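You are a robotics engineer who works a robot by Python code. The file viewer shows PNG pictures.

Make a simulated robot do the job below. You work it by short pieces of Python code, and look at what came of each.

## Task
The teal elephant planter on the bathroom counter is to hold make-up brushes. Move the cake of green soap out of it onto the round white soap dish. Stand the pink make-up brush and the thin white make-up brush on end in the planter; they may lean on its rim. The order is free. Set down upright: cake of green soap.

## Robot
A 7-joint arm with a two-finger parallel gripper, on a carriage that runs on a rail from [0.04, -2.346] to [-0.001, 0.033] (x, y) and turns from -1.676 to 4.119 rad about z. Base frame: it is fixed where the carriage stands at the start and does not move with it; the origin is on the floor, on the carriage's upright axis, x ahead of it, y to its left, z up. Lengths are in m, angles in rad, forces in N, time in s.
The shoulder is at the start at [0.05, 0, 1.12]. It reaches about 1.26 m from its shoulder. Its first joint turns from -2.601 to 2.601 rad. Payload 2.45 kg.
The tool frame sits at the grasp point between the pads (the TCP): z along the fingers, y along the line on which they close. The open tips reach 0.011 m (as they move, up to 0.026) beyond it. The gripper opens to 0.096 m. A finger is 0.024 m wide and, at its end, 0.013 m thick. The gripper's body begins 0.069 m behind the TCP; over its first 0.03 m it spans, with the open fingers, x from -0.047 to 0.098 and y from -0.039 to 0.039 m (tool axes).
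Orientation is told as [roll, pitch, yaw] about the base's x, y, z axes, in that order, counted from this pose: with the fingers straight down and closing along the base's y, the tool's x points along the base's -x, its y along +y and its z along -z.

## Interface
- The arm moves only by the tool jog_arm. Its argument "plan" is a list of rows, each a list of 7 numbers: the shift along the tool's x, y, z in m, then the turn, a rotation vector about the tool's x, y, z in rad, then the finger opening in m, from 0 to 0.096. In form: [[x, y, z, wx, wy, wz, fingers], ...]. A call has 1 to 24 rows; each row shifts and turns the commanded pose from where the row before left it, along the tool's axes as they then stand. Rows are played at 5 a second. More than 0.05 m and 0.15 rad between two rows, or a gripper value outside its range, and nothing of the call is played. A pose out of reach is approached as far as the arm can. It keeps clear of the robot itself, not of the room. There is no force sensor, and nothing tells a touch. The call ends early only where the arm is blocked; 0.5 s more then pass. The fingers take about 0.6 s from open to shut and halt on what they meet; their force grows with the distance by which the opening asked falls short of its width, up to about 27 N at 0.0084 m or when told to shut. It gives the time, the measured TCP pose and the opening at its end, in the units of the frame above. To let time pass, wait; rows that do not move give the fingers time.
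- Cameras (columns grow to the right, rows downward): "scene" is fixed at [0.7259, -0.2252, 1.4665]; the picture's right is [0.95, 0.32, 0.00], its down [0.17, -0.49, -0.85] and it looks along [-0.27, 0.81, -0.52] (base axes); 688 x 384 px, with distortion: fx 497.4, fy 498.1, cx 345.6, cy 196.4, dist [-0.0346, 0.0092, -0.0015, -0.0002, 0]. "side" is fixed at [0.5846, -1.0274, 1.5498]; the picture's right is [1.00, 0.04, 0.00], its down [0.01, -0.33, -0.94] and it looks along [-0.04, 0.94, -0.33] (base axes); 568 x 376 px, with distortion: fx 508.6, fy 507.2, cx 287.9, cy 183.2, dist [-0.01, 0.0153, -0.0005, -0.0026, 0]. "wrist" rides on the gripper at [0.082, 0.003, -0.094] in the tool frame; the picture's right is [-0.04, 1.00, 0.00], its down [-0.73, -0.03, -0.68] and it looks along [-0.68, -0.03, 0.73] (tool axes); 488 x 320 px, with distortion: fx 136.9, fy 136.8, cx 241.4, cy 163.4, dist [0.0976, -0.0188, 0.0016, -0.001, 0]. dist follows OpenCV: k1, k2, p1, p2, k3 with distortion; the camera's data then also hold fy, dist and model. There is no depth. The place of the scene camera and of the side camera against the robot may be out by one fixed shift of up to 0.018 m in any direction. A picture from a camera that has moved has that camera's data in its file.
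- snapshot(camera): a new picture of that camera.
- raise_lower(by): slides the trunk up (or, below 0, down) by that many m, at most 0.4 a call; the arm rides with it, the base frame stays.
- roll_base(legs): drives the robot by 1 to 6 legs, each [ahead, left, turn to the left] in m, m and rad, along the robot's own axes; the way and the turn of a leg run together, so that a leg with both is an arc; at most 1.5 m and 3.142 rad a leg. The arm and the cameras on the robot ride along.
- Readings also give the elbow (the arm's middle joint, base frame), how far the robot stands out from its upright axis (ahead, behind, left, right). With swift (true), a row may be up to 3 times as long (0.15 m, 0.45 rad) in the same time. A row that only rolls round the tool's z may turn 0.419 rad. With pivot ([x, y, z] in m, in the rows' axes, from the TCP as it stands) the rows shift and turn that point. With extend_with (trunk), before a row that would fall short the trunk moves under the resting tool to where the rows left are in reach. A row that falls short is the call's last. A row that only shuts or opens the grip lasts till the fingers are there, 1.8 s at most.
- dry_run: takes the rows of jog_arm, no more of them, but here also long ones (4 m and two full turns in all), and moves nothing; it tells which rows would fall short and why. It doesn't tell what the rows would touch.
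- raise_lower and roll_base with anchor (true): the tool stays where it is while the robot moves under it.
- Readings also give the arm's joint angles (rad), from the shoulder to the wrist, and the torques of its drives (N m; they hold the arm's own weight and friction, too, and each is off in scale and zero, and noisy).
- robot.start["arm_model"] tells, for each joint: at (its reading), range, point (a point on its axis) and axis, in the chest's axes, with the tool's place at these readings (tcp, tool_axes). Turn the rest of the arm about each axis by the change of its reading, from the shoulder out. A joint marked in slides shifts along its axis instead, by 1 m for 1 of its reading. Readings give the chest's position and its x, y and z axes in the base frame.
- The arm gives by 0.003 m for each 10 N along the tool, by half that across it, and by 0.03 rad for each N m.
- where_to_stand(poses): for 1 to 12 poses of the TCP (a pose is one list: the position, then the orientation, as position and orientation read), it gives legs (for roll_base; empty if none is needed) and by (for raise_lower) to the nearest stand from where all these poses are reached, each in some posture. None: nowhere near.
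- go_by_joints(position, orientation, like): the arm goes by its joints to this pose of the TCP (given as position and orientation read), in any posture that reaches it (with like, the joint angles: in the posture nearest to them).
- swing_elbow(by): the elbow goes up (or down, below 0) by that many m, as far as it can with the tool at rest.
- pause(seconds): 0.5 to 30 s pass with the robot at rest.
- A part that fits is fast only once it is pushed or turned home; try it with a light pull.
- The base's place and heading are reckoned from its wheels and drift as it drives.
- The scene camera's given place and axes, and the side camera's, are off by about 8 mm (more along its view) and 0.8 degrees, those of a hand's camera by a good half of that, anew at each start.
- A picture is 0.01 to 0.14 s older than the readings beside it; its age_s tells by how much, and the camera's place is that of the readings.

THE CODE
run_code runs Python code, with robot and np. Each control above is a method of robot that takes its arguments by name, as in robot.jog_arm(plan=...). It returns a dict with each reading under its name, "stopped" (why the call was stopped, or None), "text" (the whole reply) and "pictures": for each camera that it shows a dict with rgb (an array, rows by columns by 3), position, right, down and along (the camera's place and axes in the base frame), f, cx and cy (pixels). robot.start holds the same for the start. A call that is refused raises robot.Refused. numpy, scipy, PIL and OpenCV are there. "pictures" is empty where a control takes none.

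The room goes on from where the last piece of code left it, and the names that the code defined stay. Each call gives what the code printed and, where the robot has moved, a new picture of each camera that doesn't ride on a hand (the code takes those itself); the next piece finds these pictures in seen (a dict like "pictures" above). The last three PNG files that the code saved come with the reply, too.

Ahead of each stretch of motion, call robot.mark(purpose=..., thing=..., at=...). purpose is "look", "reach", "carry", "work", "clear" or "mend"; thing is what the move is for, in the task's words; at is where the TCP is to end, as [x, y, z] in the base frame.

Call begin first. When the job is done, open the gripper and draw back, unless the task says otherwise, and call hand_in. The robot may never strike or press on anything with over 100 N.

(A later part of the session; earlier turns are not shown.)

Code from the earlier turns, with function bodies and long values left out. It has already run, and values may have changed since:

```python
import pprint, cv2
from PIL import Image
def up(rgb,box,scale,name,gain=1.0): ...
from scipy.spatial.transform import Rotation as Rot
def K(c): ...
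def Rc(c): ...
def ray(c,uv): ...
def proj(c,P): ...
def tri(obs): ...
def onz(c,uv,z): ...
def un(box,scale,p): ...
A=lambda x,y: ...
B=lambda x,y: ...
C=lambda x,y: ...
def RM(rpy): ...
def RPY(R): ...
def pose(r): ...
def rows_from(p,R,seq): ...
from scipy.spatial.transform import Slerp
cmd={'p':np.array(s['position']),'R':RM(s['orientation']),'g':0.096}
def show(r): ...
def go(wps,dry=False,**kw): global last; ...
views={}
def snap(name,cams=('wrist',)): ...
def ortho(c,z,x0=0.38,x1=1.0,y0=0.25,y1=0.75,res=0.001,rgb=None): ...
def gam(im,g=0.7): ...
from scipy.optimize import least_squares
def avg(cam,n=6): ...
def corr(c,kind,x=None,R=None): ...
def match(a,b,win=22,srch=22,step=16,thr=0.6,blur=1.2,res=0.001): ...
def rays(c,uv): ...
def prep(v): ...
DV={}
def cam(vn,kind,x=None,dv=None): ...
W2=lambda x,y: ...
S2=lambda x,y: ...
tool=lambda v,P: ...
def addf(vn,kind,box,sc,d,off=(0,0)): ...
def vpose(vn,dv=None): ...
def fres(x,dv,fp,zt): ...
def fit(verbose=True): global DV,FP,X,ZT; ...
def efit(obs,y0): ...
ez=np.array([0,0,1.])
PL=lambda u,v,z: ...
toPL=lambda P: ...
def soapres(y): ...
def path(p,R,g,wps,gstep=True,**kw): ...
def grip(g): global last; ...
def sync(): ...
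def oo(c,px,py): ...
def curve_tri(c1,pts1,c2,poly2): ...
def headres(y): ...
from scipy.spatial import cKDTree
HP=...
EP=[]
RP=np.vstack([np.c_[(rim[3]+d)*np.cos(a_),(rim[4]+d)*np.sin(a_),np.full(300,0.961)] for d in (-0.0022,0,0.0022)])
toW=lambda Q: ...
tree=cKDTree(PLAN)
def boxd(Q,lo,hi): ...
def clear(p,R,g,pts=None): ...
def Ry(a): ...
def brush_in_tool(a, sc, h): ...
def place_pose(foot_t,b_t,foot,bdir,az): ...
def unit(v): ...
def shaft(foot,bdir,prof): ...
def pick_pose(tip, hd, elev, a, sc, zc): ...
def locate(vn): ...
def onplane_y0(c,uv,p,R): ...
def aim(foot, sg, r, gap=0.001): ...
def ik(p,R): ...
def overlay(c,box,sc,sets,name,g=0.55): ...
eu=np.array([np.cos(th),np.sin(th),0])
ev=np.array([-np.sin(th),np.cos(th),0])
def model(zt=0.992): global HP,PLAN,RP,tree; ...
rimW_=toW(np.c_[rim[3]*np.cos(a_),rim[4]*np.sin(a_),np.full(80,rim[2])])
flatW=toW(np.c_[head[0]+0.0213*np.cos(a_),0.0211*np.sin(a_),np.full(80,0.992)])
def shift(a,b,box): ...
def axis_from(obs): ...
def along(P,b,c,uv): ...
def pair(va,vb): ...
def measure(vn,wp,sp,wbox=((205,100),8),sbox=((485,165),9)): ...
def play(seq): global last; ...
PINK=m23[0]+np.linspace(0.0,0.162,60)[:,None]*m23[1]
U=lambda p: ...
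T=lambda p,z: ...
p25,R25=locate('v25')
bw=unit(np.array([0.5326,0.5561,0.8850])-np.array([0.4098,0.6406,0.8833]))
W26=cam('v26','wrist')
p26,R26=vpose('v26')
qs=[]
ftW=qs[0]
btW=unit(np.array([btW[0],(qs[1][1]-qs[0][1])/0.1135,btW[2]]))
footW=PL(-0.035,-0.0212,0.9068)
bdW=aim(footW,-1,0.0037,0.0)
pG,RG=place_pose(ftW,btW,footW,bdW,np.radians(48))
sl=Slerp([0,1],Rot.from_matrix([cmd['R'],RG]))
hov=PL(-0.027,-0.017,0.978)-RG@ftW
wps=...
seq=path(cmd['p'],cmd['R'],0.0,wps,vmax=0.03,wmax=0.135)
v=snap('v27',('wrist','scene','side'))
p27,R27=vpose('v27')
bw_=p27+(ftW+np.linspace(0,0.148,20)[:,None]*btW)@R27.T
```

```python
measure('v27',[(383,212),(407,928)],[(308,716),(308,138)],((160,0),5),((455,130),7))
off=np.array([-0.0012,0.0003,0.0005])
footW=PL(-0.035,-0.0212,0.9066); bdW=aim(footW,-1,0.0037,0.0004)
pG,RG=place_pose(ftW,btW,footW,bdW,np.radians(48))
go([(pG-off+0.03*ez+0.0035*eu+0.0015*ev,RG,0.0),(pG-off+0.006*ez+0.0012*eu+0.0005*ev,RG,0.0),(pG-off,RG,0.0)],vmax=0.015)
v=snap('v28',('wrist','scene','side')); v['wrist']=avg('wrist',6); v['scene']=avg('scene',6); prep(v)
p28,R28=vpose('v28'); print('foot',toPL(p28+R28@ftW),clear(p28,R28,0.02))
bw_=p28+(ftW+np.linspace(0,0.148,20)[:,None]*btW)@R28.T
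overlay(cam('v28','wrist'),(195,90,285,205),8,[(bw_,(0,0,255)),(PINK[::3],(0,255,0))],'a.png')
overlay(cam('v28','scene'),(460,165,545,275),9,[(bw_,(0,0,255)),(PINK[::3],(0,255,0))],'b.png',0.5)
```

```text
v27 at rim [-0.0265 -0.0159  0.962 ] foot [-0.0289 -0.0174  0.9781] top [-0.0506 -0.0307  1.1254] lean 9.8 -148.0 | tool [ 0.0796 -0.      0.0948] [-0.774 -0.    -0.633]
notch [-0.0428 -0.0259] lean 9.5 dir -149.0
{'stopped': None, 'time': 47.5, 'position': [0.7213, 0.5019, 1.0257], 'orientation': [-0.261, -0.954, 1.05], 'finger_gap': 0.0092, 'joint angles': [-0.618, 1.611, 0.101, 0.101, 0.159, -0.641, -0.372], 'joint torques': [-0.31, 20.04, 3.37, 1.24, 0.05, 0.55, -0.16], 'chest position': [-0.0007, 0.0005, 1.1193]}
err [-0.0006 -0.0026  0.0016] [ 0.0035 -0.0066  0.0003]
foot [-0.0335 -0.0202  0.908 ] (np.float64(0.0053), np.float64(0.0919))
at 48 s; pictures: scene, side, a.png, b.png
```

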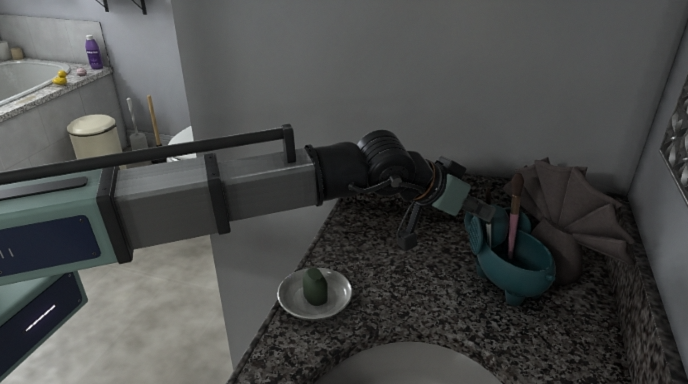

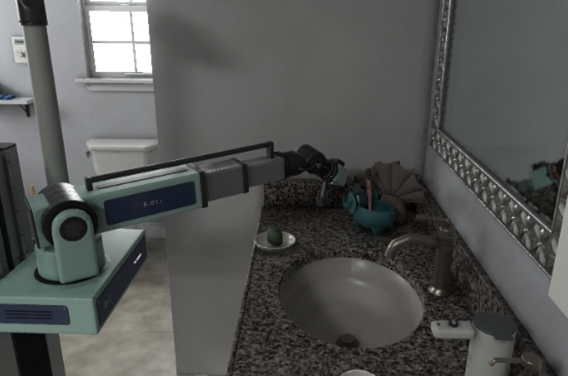

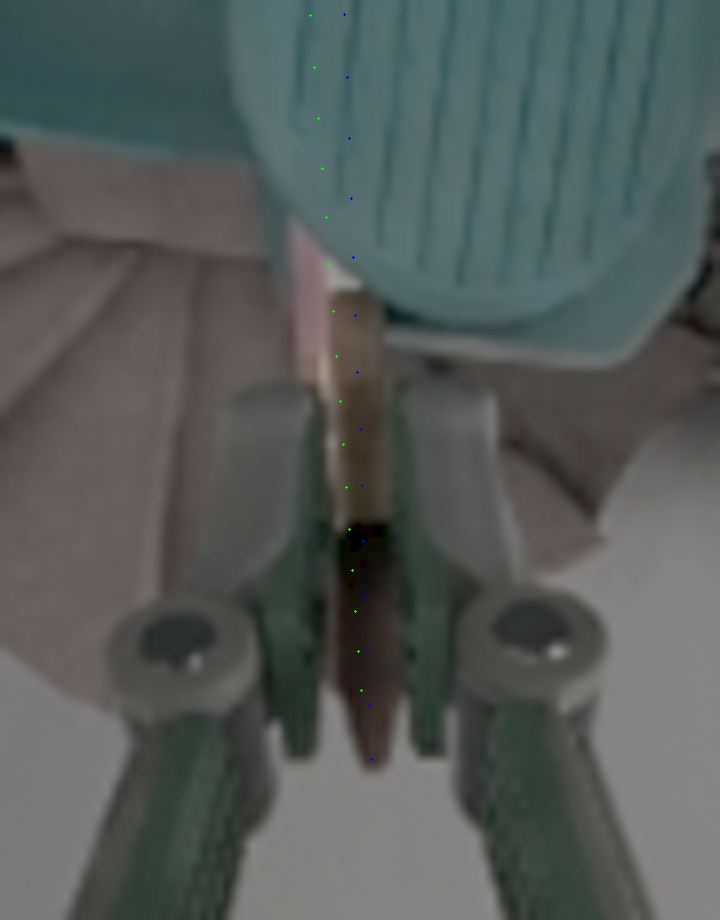

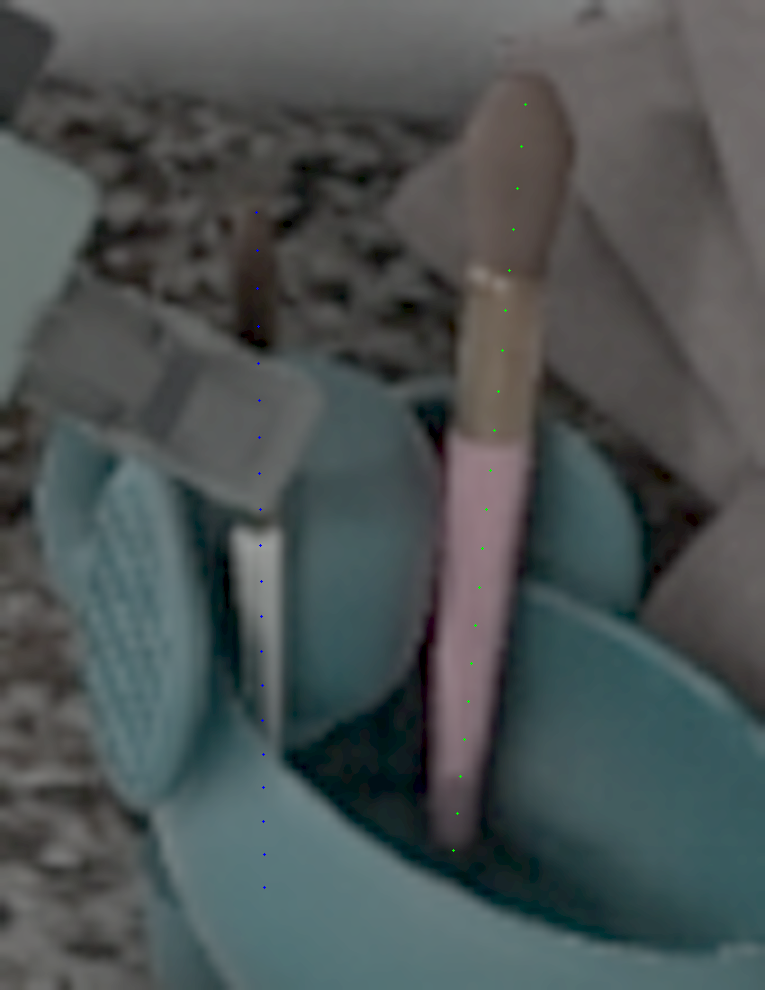

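```python
def wline(vn,wp,sp,wbox,sbox,L=0.149):
    cw,cs=cam(vn,'wrist'),cam(vn,'scene'); wp=[un(*wbox,p) for p in wp]; sp=[un(*sbox,p) for p in sp]
    P,b=axis_from([(cw,wp),(cs,sp)]); f0=along(P,b,cs,sp[0]); top=along(P,b,cw,wp[1]); foot=top-L*b
    Q=foot+np.linspace(0.03,0.1,141)[:,None]*b; p,R=vpose(vn)
    print(vn,'rim',toPL(P),'foot',toPL(foot),'top',toPL(top),'lean',np.degrees(np.arccos(b[2])).round(1),np.degrees(np.arctan2(b@ev,b@eu)).round(0),'head',cKDTree(toW(HP)).query(Q)[0].min().round(4),'rim',cKDTree(toW(RP)).query(Q)[0].min().round(4),'tool',(R.T@(foot+0.114*b-p)).round(4))
    return foot,b
up(views['v28']['scene']['rgb'],(475,180,505,255),14,'a.png',0.5)
up(views['v28']['wrist']['rgb'],(225,115,255,195),13,'b.png',0.5)
w28=wline('v28',[(355,292),(374,770)],[(266,720),(254,207)],((195,90),8),((460,165),9))
print('planter shift',shift(views['v6']['scene'],views['v28']['scene'],(520,268,562,308)),'pink shift',shift(views['v27']['scene'],views['v28']['scene'],(505,170,527,262)))
```

```text
v28 rim [-0.0413 -0.0246  0.962 ] foot [-0.0333 -0.019   0.9087] top [-0.0553 -0.0344  1.0552] lean 10.3 -145.0 head 0.0043 rim 0.0061 tool [-0.0095 -0.      0.0227]
planter shift [ 0.28 -0.23] pink shift [-0.13 -0.22]
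at 48 s; pictures: a.png, b.png
```

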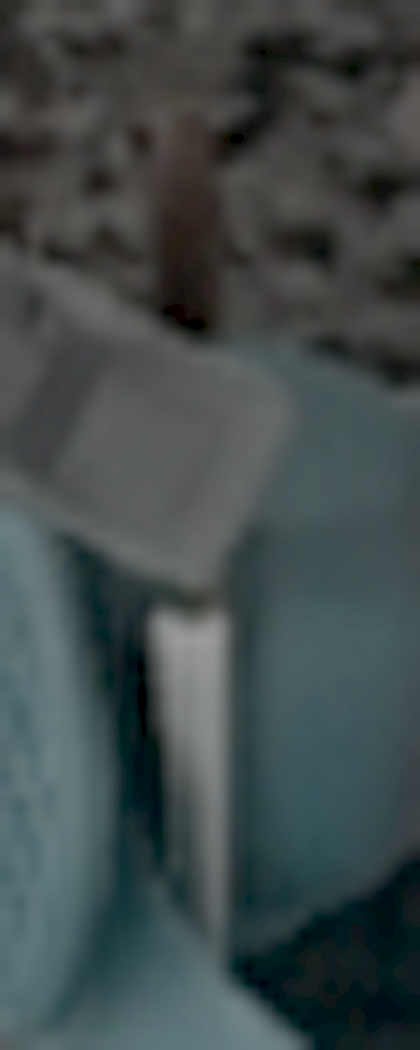

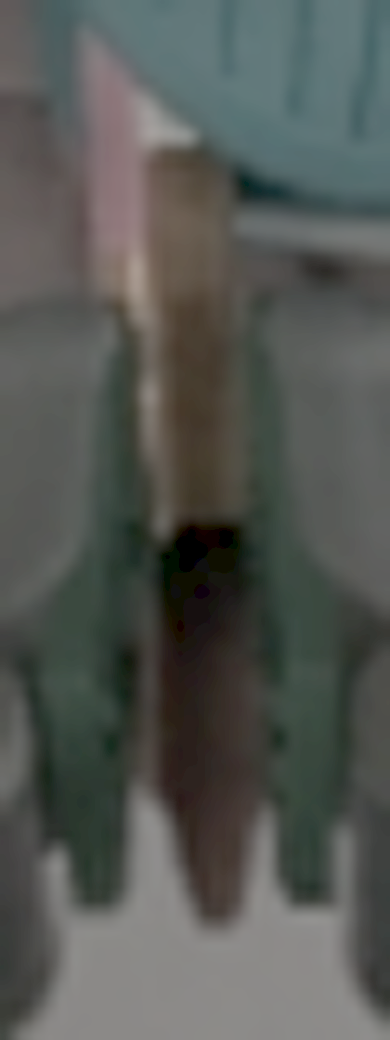

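```python
robot.mark(purpose='clear',thing='thin white make-up brush',at=(cmd['p']-0.09*RG[:,2]).round(4).tolist())
p0=cmd['p']+0.001*ez; yv=RG[:,1]
play([(p0,RG,0.013),(p0,RG,0.013),(p0+0.0006*yv,RG,0.013),(p0+0.0013*yv,RG,0.013),(p0+0.002*yv,RG,0.013)])
v=snap('v29',('wrist','scene')); v['wrist']=avg('wrist',6); v['scene']=avg('scene',6); prep(v)
def pairW(va,vb):
    ims=[cv2.resize(views[k]['wrist']['rgb'][115:195,215:265],None,fx=12,fy=12,interpolation=cv2.INTER_CUBIC) for k in (va,vb)]
    Image.fromarray(gam(np.hstack(ims),0.5)).save('a.png')
    ims=[cv2.resize(views[k]['scene']['rgb'][180:260,470:520],None,fx=12,fy=12,interpolation=cv2.INTER_CUBIC) for k in (va,vb)]
    Image.fromarray(gam(np.hstack(ims),0.45)).save('b.png')
pairW('v28','v29')
```

```text
{'stopped': None, 'time': 48.8, 'position': [0.7202, 0.5043, 1.0256], 'orientation': [-0.252, -0.95, 1.042], 'finger_gap': 0.0133, 'joint angles': [-0.621, 1.611, 0.101, 0.101, 0.157, -0.649, -0.367], 'joint torques': [-0.4, 23.77, 2.73, 0.83, 0.05, 1.12, -0.27], 'chest position': [-0.0003, 0.0007, 1.1192]}
err [-0.0003 -0.0015  0.0008]
at 49 s; pictures: scene, side, a.png, b.png
```

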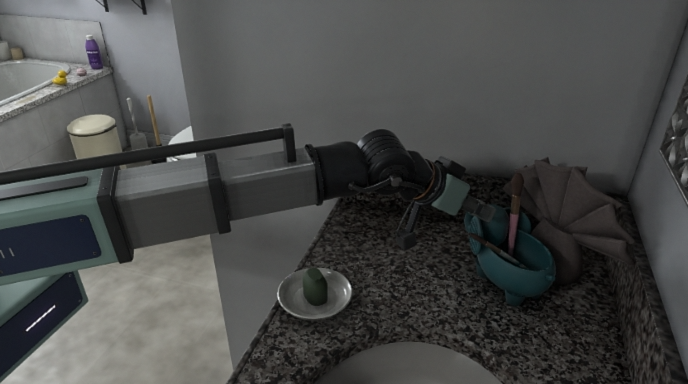

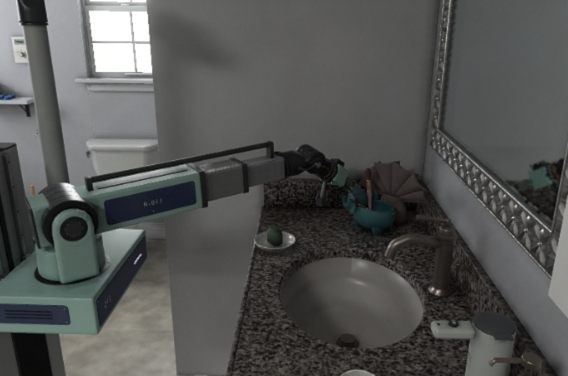

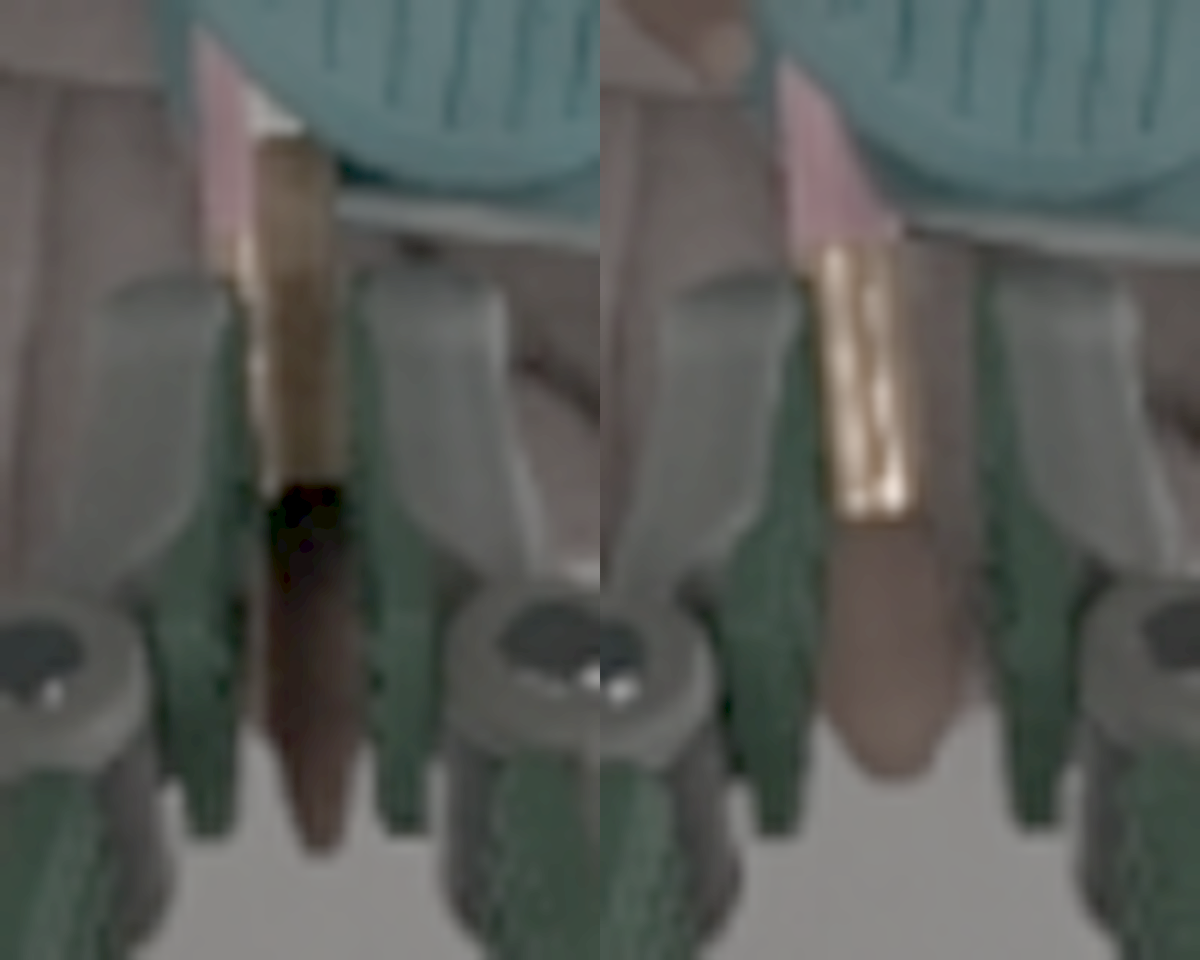

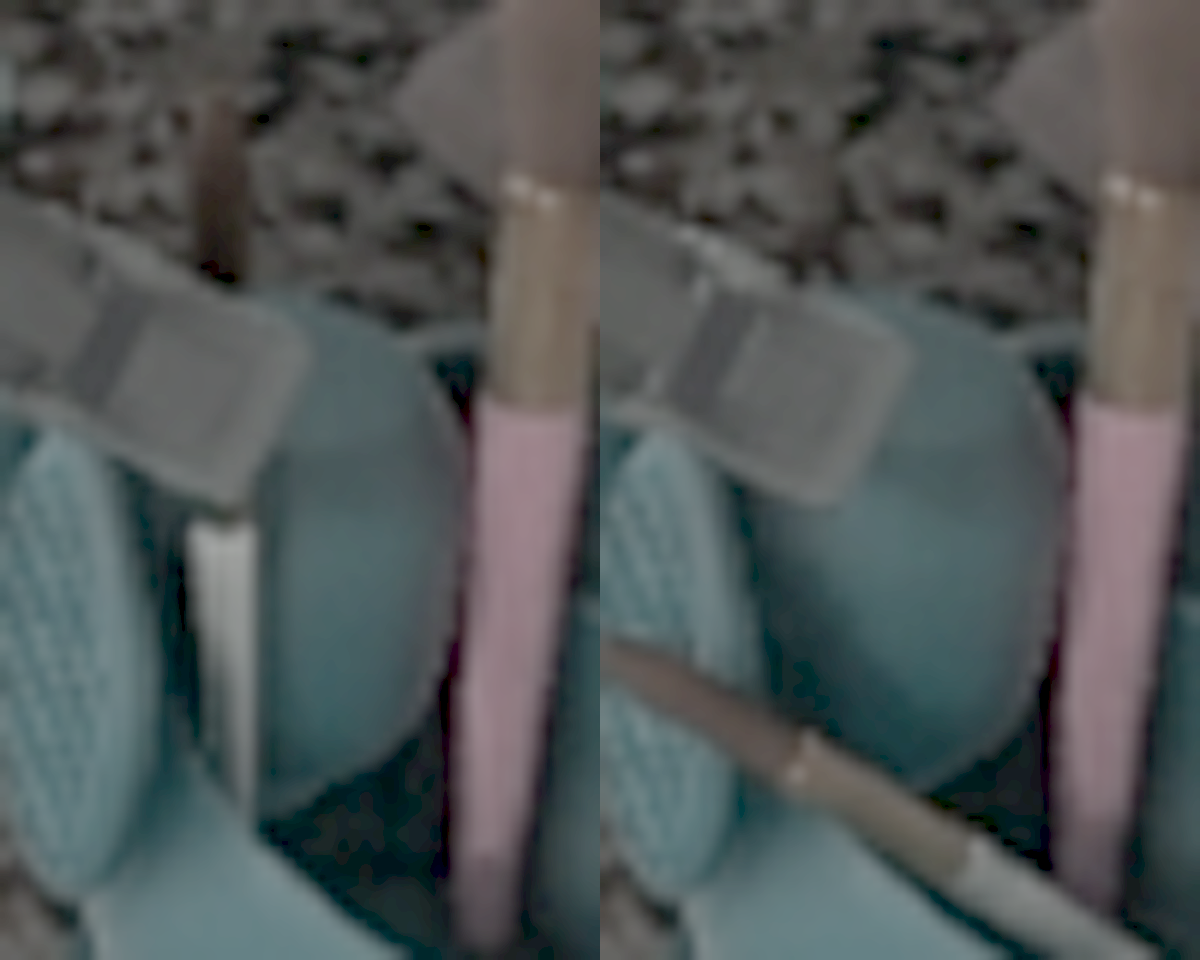

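```python
v=snap('v30',('wrist','scene','side')); v['wrist']=avg('wrist',6); v['scene']=avg('scene',8); v['side']=avg('side',8); prep(v)
up(v['wrist']['rgb'],(120,0,320,170),5.5,'a.png',0.5)
up(v['scene']['rgb'],(455,195,565,300),10,'b.png',0.45)
up(v['side']['rgb'],(335,175,405,240),13,'c.png',0.5)
```

```text
at 49 s; pictures: a.png, b.png, c.png
```

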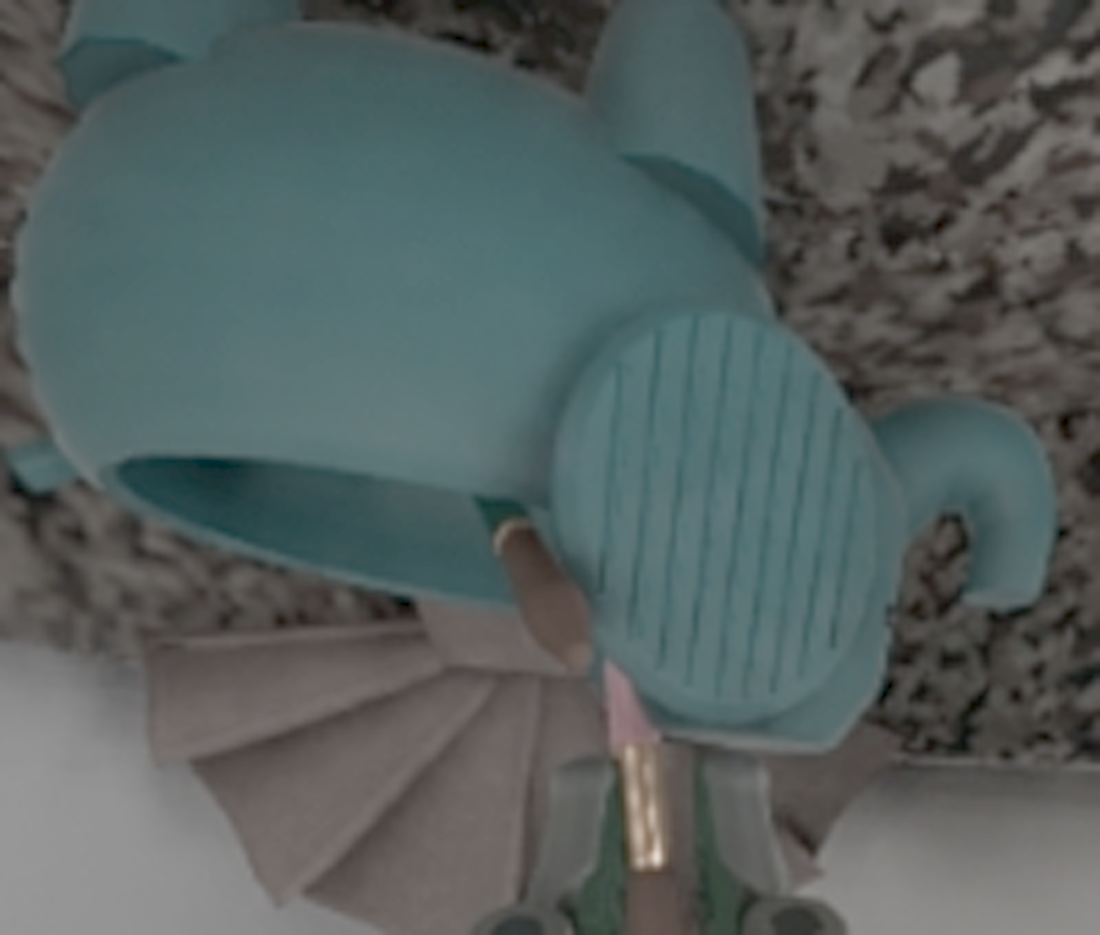

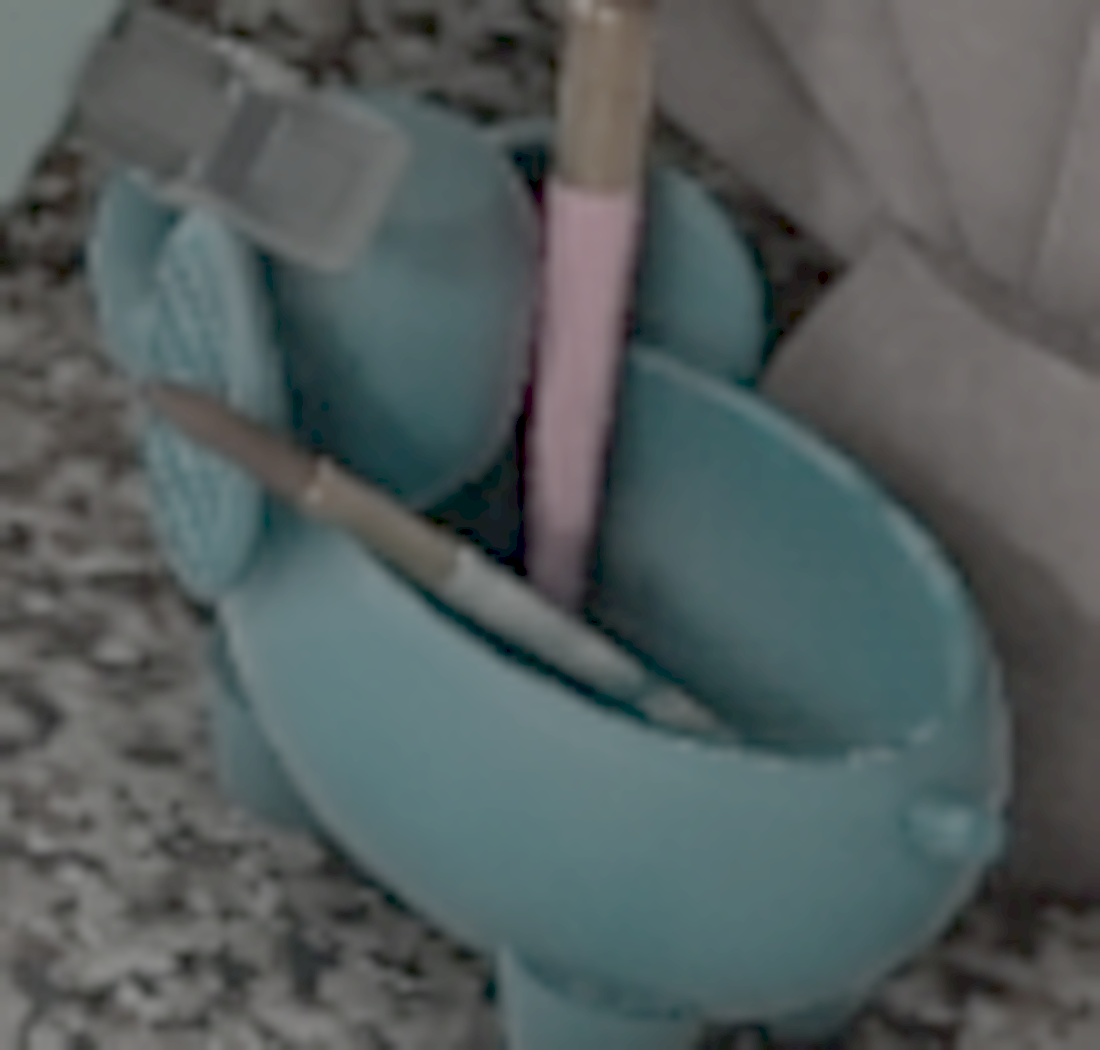

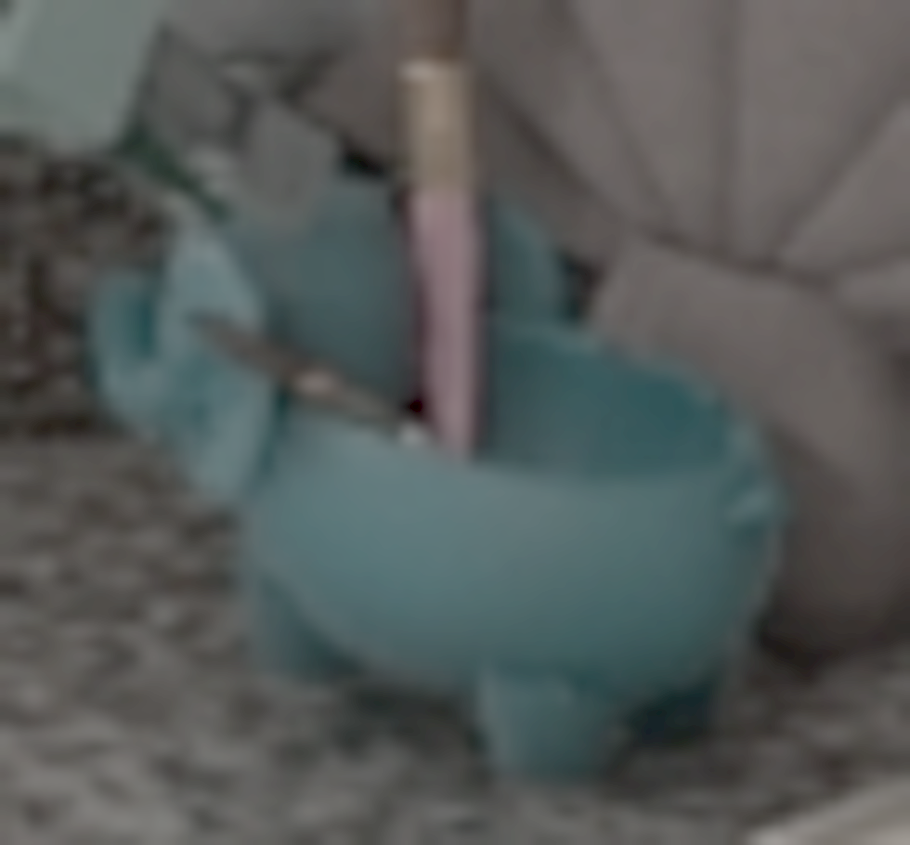

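```python
cw,cs,cd=cam('v30','wrist'),cam('v30','scene'),cam('v30','side')
a=lambda p:(cw,un((120,0),5.5,p)); b=lambda p:(cs,un((455,195),10,p)); c=lambda p:(cd,un((335,175),13,p))
top,e=tri([a((578,660)),b((143,390)),c((190,318))]); print(toPL(top),e)
f1,e=tri([a((516,540)),b((316,485)),c((305,377))]); print(toPL(f1),e,np.linalg.norm(top-f1))
P,bb=axis_from([(cw,[a((578,660))[1],a((497,505))[1]]),(cs,[b((143,390))[1],b((700,718))[1]])])
f0=along(P,bb,*b((452,570))); t2=along(P,bb,*b((143,390))); print(toPL(P),toPL(f0),toPL(t2),np.linalg.norm(t2-f0),'foot',toPL(t2-0.149*bb),np.degrees(np.arccos(bb[2])),np.degrees(np.arctan2(bb@ev,bb@eu)))
def bres(y):
    top=y[:3]; d=np.array([np.sin(y[3])*np.cos(y[4]),np.sin(y[3])*np.sin(y[4]),np.cos(y[3])]); out=[]
    for s_,obs in ((0.001,[a((578,660)),b((143,390)),c((190,318))]),(0.0354,[a((516,540)),b((316,485)),c((305,377))]),(0.0674,[b((452,570)),c((405,428))])):
        for cc,uv in obs: out+=list((proj(cc,top-s_*d)[0]-uv)/(1.0 if cc is not cw else 1.5))
    for cc,uv in (b((700,718)),b((600,660)),a((497,505))):
        q=proj(cc,[top-0.04*d,top-0.12*d]); n=unit([q[1,1]-q[0,1],q[0,0]-q[1,0]]); out.append(n@(np.array(uv)-q[0])/0.7)
    return np.array(out)
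r=least_squares(bres,np.r_[top,0.9,-2.8],x_scale=0.01); y=r.x; topW=y[:3]; dW=np.array([np.sin(y[3])*np.cos(y[4]),np.sin(y[3])*np.sin(y[4]),np.cos(y[3])]); footL=topW-0.149*dW
print(r.fun.round(1)); print('top',toPL(topW),'foot',toPL(footL),'lean',np.degrees(y[3]),'az',np.degrees(y[4]))
Q=footL+np.linspace(0.03,0.149,141)[:,None]*dW
for nm,pts in (('head',HP),('rim',RP),('ear',np.array(EP)+[0,0,0.001])): d=cKDTree(toW(pts)).query(Q)[0]; print(nm,d.min().round(4),np.linspace(0.03,0.149,141)[d.argmin()].round(3))
```

```text
[-0.0333 -0.0779  0.9904] [0.001, 0.0006, 0.0005]
[-0.0208 -0.0489  0.9703] [0.0006, 0.0006, 0.0009] 0.03741938000555326
[-0.0157 -0.039   0.962 ] [-0.0096 -0.0253  0.9521] [-0.0328 -0.0779  0.9899] 0.06884022798929686 foot [0.0175 0.036  0.908 ] 56.67235413348118 -113.85620908568482
[-0.1 -1.2  0.8 -0.4  0.5 -0.1  0.3  0.6 -0.8 -0.4 -0.1  0.2 -0.2 -0.3
 -0.3  0.7  0.2 -0.1 -0.4]
top [-0.0338 -0.0764  0.9903] foot [0.0197 0.0357 0.908 ] lean 56.48148906123296 az -162.9444906509435
head 0.032 0.087
rim 0.0022 0.101
ear 0.0048 0.124
at 49 s; pictures: none, as the robot has not moved
```

```python
azB=np.arctan2(-dW[1],-dW[0]); print(np.degrees(azB))
def regrasp(tau,depth,xo):
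    R=RM([0,0,azB])@Ry(-tau)
    q=topW-depth*dW      # where the axis crosses the tips' plane
    return q-R@np.array([xo,0,0.0255]),R
print(regrasp(np.radians(56.5),0.013,0)[1].round(2),dW.round(2))
for tau in (56.5,65,75):
    for xo in (0,-0.004):
        print(tau,xo,[(d,[float(clear(*regrasp(np.radians(tau),d,xo),g)[0]) for g in (0.01,0.018,0.022)]) for d in (0.011,0.014,0.017)])
```

```text
17.055509349056504
[[-0.53 -0.29  0.8 ]
 [-0.16  0.96  0.24]
 [-0.83  0.   -0.55]] [-0.8  -0.24  0.55]
56.5 0 [(0.011, [0.0037, 0.0026, 0.0023]), (0.014, [0.0011, 0.0, 0.0]), (0.017, [0.0, 0.0, 0.0])]
56.5 -0.004 [(0.011, [0.0048, 0.0047, 0.0047]), (0.014, [0.0025, 0.0025, 0.0021]), (0.017, [0.0005, 0.0, 0.0])]
65 0 [(0.011, [0.0052, 0.0042, 0.0039]), (0.014, [0.0024, 0.0015, 0.0012]), (0.017, [0.0, 0.0, 0.0])]
65 -0.004 [(0.011, [0.0057, 0.0055, 0.0055]), (0.014, [0.0034, 0.0034, 0.003]), (0.017, [0.001, 0.0008, 0.0004])]
75 0 [(0.011, [0.0069, 0.0062, 0.0058]), (0.014, [0.0041, 0.0034, 0.0031]), (0.017, [0.0015, 0.0008, 0.0006])]
75 -0.004 [(0.011, [0.007, 0.0067, 0.0066]), (0.014, [0.0046, 0.0044, 0.0041]), (0.017, [0.0022, 0.0017, 0.0013])]
at 49 s; pictures: none, as the robot has not moved
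```

```python
E=np.array(EP)+[0,0,0.001]; EL=toW(E[E[:,1]<0]); ELo=EL.reshape(-1,3,3,3)[:,0].reshape(-1,3)
WB=footL+np.linspace(0,0.149,40)[:,None]*dW
overlay(cam('v30','wrist'),(190,40,320,150),8,[(ELo,(255,0,0)),(WB,(0,0,255))],'a.png')
overlay(cam('v30','scene'),(455,195,520,270),13,[(ELo,(255,0,0)),(WB,(0,0,255))],'b.png',0.45)
overlay(cam('v3','wrist'),(150,20,240,140),8,[(ELo,(255,0,0))],'c.png',0.5)
```

```text
at 49 s; pictures: a.png, b.png, c.png
```

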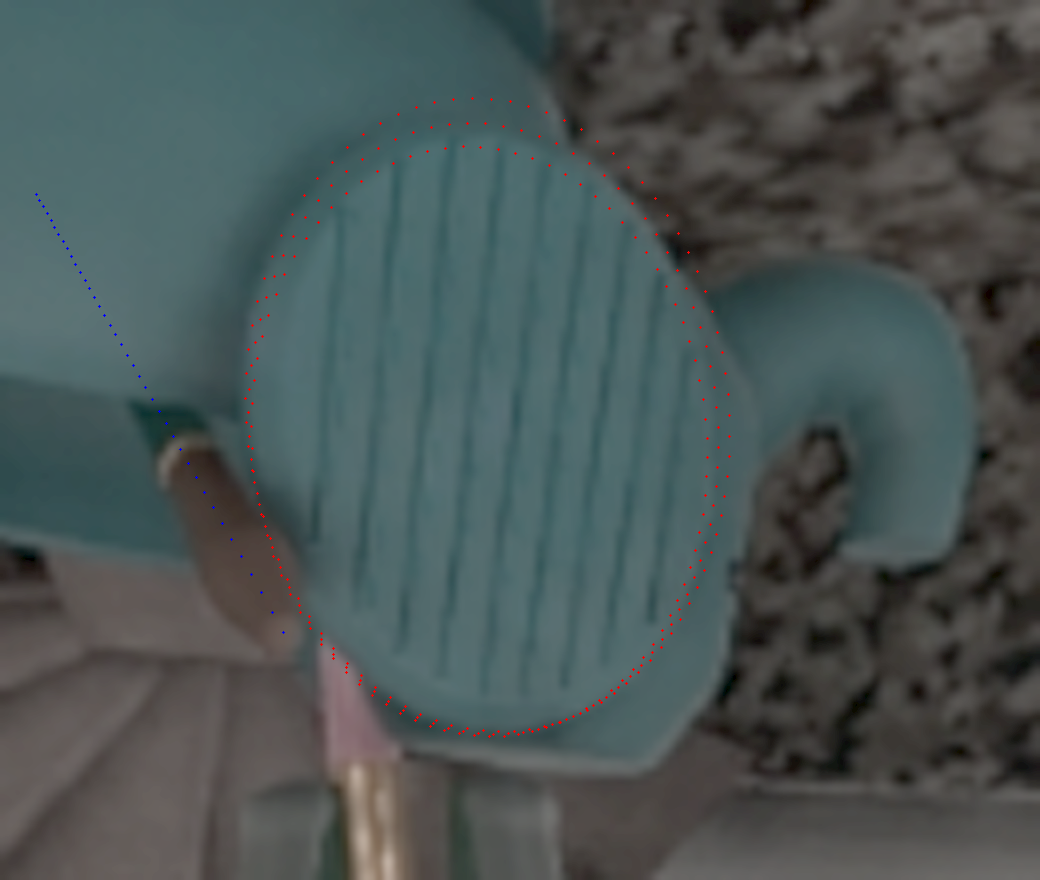

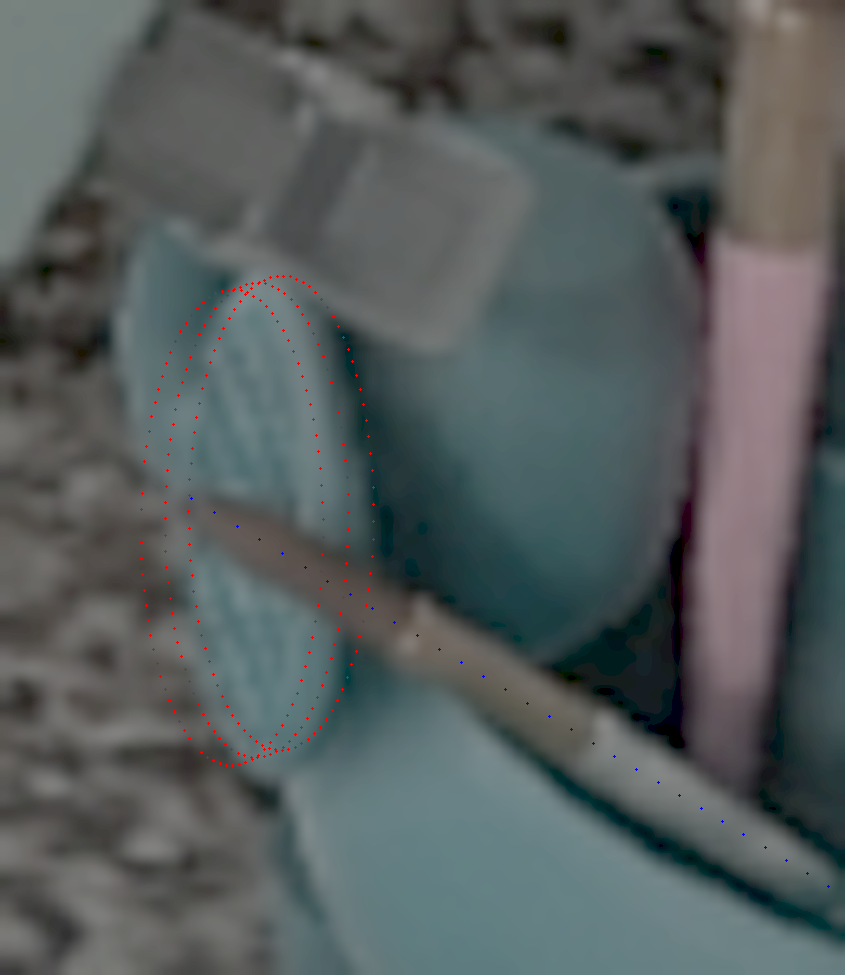

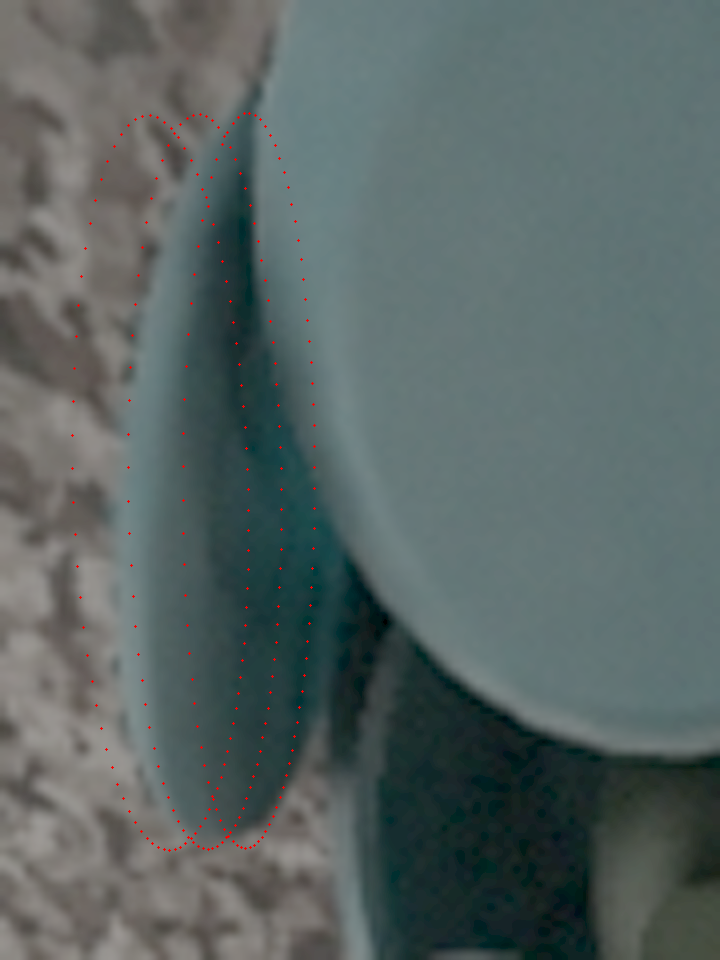

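```python
pR,RR=regrasp(np.radians(68),0.0135,-0.003); print(pR,RPY(RR),clear(pR,RR,0.02),ik(pR,RR))
off=np.array([-0.0006,-0.0012,0.0006])
pre=pR-0.022*RR[:,2]
sl=Slerp([0,1],Rot.from_matrix([cmd['R'],RR]))
wps=[(cmd['p']-0.02*cmd['R'][:,2]+np.array([-0.008,-0.004,0]),sl(0.15).as_matrix(),0.021),(pre-0.008*RR[:,2]+np.array([0,0,0.016])-off,sl(0.8).as_matrix(),0.021),(pre-off,RR,0.021)]
seq=path(cmd['p'],cmd['R'],0.013,wps,vmax=0.015,wmax=0.11)
for p,R,g in seq: print(p.round(3),clear(p,R,g),clear(p,R,g,WB),ik(p,R),(p+R@np.array([0.098,0,-0.1])).round(3))
go(wps,dry=True,vmax=0.015,wmax=0.11)
```

```text
[0.7028712  0.47443504 0.98959845] [-5.55111512e-17 -1.18682389e+00  2.97674794e-01] (np.float64(0.0036), np.float64(0.0957)) (array([0.511, 0.416, 1.071]), np.float64(30.0))
[0.716 0.503 1.028] (np.float64(0.0083), np.float64(0.0976)) (np.float64(0.0311), np.float64(0.0779)) (array([0.581, 0.384, 1.149]), np.float64(37.0)) [0.625 0.399 1.004]
[0.708 0.497 1.034] (np.float64(0.017), np.float64(0.109)) (np.float64(0.0301), np.float64(0.089)) (array([0.568, 0.38 , 1.152]), np.float64(36.0)) [0.613 0.397 1.008]
[0.699 0.49  1.036] (np.float64(0.0256), np.float64(0.1194)) (np.float64(0.0262), np.float64(0.099)) (array([0.553, 0.377, 1.151]), np.float64(35.0)) [0.6   0.395 1.007]
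[0.691 0.482 1.034] (np.float64(0.0321), np.float64(0.1273)) (np.float64(0.0215), np.float64(0.1069)) (array([0.534, 0.378, 1.141]), np.float64(32.0)) [0.585 0.397 0.999]
[0.683 0.474 1.029] (np.float64(0.0378), np.float64(0.1333)) (np.float64(0.0203), np.float64(0.1137)) (array([0.516, 0.381, 1.129]), np.float64(30.0)) [0.571 0.401 0.988]
[0.678 0.469 1.022] (np.float64(0.0398), np.float64(0.1353)) (np.float64(0.0219), np.float64(0.117)) (array([0.501, 0.386, 1.115]), np.float64(29.0)) [0.561 0.407 0.976]
[0.677 0.468 1.013] (np.float64(0.0362), np.float64(0.1314)) (np.float64(0.0205), np.float64(0.1148)) (array([0.492, 0.396, 1.1  ]), np.float64(30.0)) [0.556 0.417 0.964]
[0.681 0.469 1.003] (np.float64(0.0279), np.float64(0.1224)) (np.float64(0.0147), np.float64(0.1072)) (array([0.491, 0.405, 1.086]), np.float64(30.0)) [0.558 0.426 0.951]
[0.684 0.47  0.997] (np.float64(0.0229), np.float64(0.1166)) (np.float64(0.0116), np.float64(0.1022)) (array([0.492, 0.411, 1.078]), np.float64(31.0)) [0.56  0.432 0.944]
9 0.011985841024775262 0.09899570841348004
every row is in reach
at 49 s; pictures: scene, side
```

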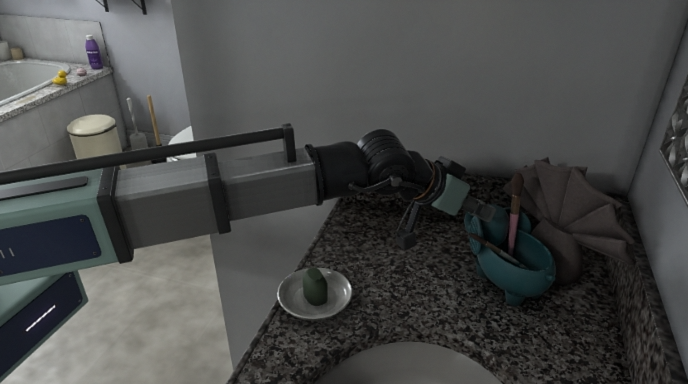

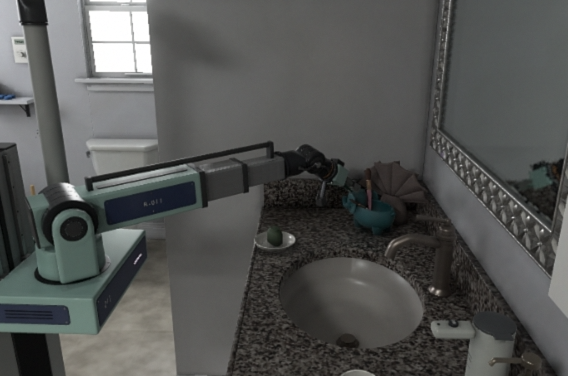

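```python
robot.mark(purpose='mend',thing='thin white make-up brush',at=pR.round(4).tolist())
go(wps,vmax=0.015,wmax=0.11)
v=snap('v31',('wrist','scene','side')); v['wrist']=avg('wrist',6); v['scene']=avg('scene',6); prep(v)
p31,R31=vpose('v31'); print('off',p31-cmd['p'],'top in tool',R31.T@(topW-p31))
tips=np.array([p31+R31@np.array([x,y,0.0255]) for x in (-0.0108,0.0108) for y in (-0.0113,0.0113)])
overlay(cam('v31','wrist'),(190,70,300,200),8,[(WB,(0,0,255)),(tips,(255,0,0)),(ELo,(255,255,0))],'a.png')
overlay(cam('v31','scene'),(430,195,520,270),12,[(WB,(0,0,255)),(tips,(255,0,0))],'b.png',0.45)
```

```text
{'stopped': None, 'time': 51.7, 'position': [0.6838, 0.468, 0.9973], 'orientation': [0.013, -1.189, 0.29], 'finger_gap': 0.0212, 'joint angles': [-0.745, 1.501, 0.072, 0.072, -0.902, -0.529, 1.009], 'joint torques': [0.44, 21.22, -0.41, -1.47, -0.59, 0.87, -0.26], 'chest position': [-0.0003, 0.0007, 1.1192]}
err [-0.0002 -0.0017  0.0001] [ 0.0053 -0.0007  0.0044]
off [ 4.76187681e-04 -8.79477319e-04  6.82441800e-05] top in tool [-0.00568842 -0.00015589  0.03304504]
at 52 s; pictures: scene, side, a.png, b.png
```

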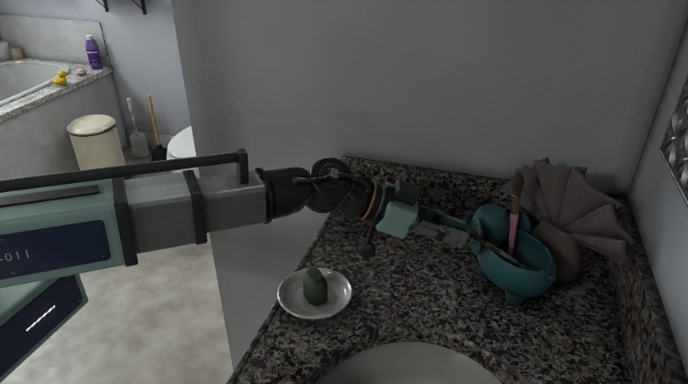

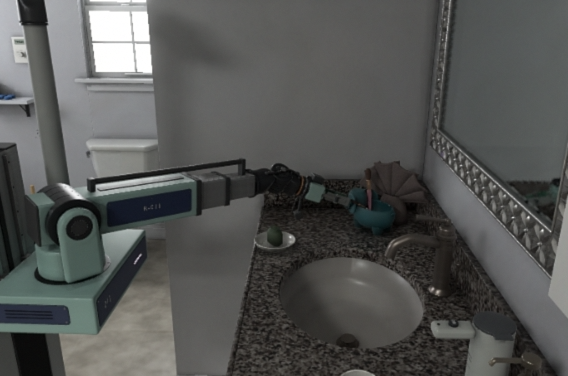

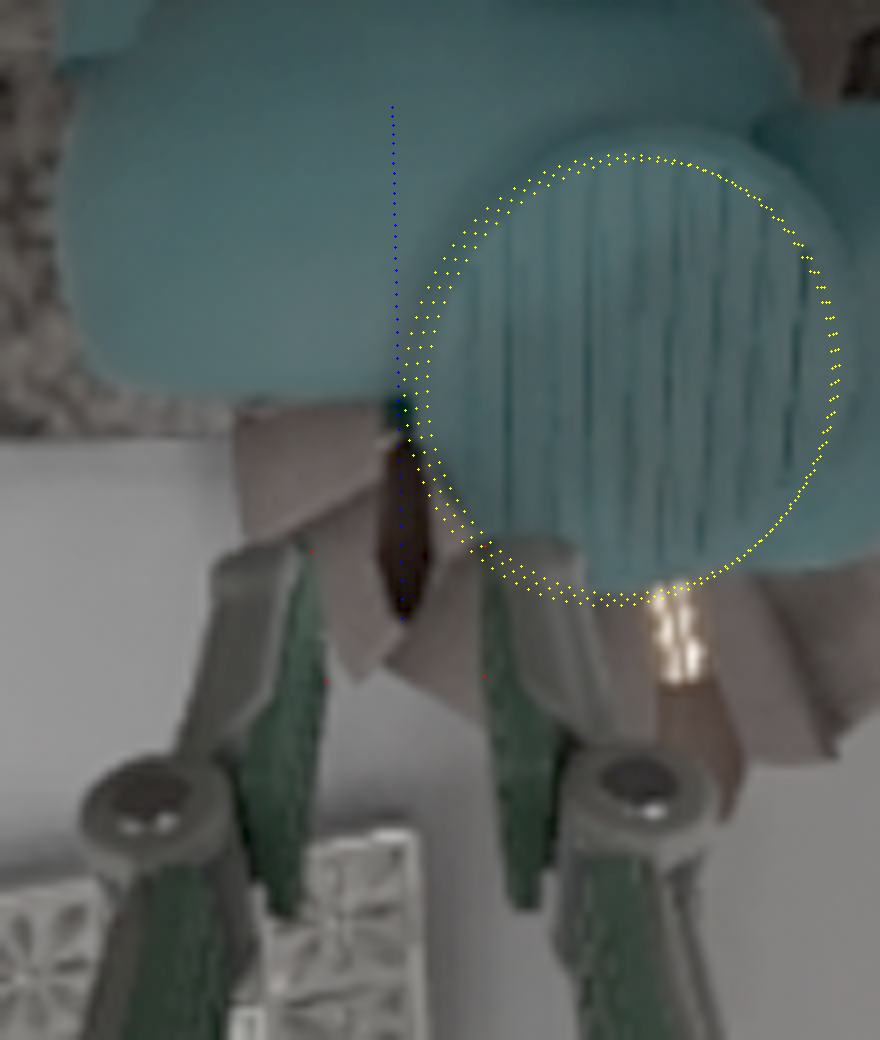

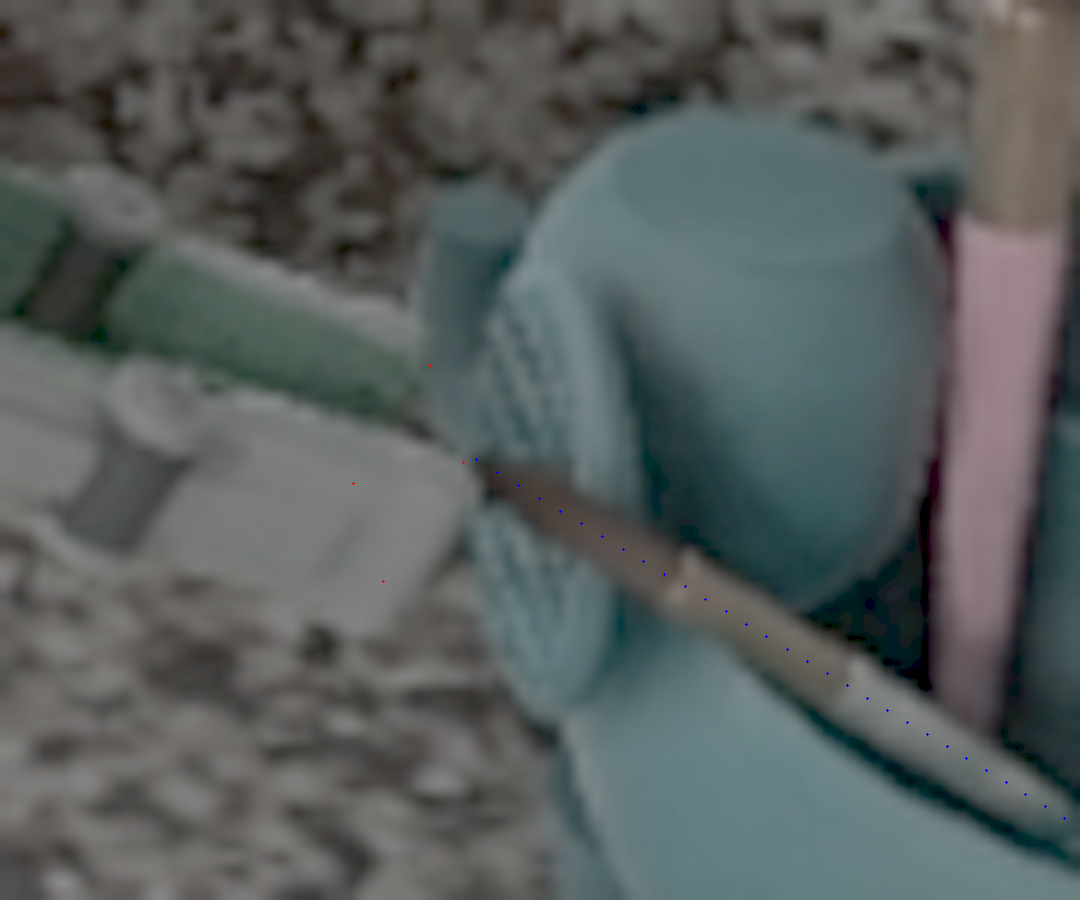

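```python
go([(cmd['p']+0.021*RR[:,2]-0.0006*RR[:,1],RR,0.021)],n=3)
v=snap('v32',('wrist','scene')); prep(v)
print('planter shift',shift(views['v31']['scene'],views['v32']['scene'],(520,268,562,308)))
grip(0.0)
v=snap('v33',('wrist','scene')); v['wrist']=avg('wrist',6); v['scene']=avg('scene',6); prep(v)
print('planter shift',shift(views['v31']['scene'],views['v33']['scene'],(520,268,562,308)))
ims=[cv2.resize(views[k]['wrist']['rgb'][100:195,210:275],None,fx=9,fy=9,interpolation=cv2.INTER_CUBIC) for k in ('v32','v33')]
Image.fromarray(gam(np.hstack(ims),0.5)).save('a.png')
overlay(cam('v33','scene'),(440,200,540,280),11,[(WB,(0,0,255))],'b.png',0.45)
```

```text
{'stopped': None, 'time': 52.7, 'position': [0.7036, 0.4741, 0.9892], 'orientation': [0.013, -1.189, 0.293], 'finger_gap': 0.0212, 'joint angles': [-0.731, 1.491, 0.08, 0.08, -0.902, -0.511, 1.007], 'joint torques': [0.95, 21.59, -1.73, -2.27, -0.56, 0.95, -0.37], 'chest position': [-0.0003, 0.0007, 1.1192]}
err [ 0.0008 -0.0007 -0.0002] [ 0.0053 -0.0007  0.0074]
planter shift [-0.04 -0.03]
{'stopped': None, 'time': 53.2, 'position': [0.7037, 0.4741, 0.9893], 'orientation': [0.013, -1.189, 0.293], 'finger_gap': 0.0107, 'joint angles': [-0.731, 1.491, 0.08, 0.08, -0.902, -0.511, 1.007], 'joint torques': [-0.02, 21.76, -1.58, -2.16, -0.6, 0.85, -0.25], 'chest position': [-0.0003, 0.0007, 1.1192]}
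planter shift [0.01 0.02]
at 53 s; pictures: scene, side, a.png, b.png
```

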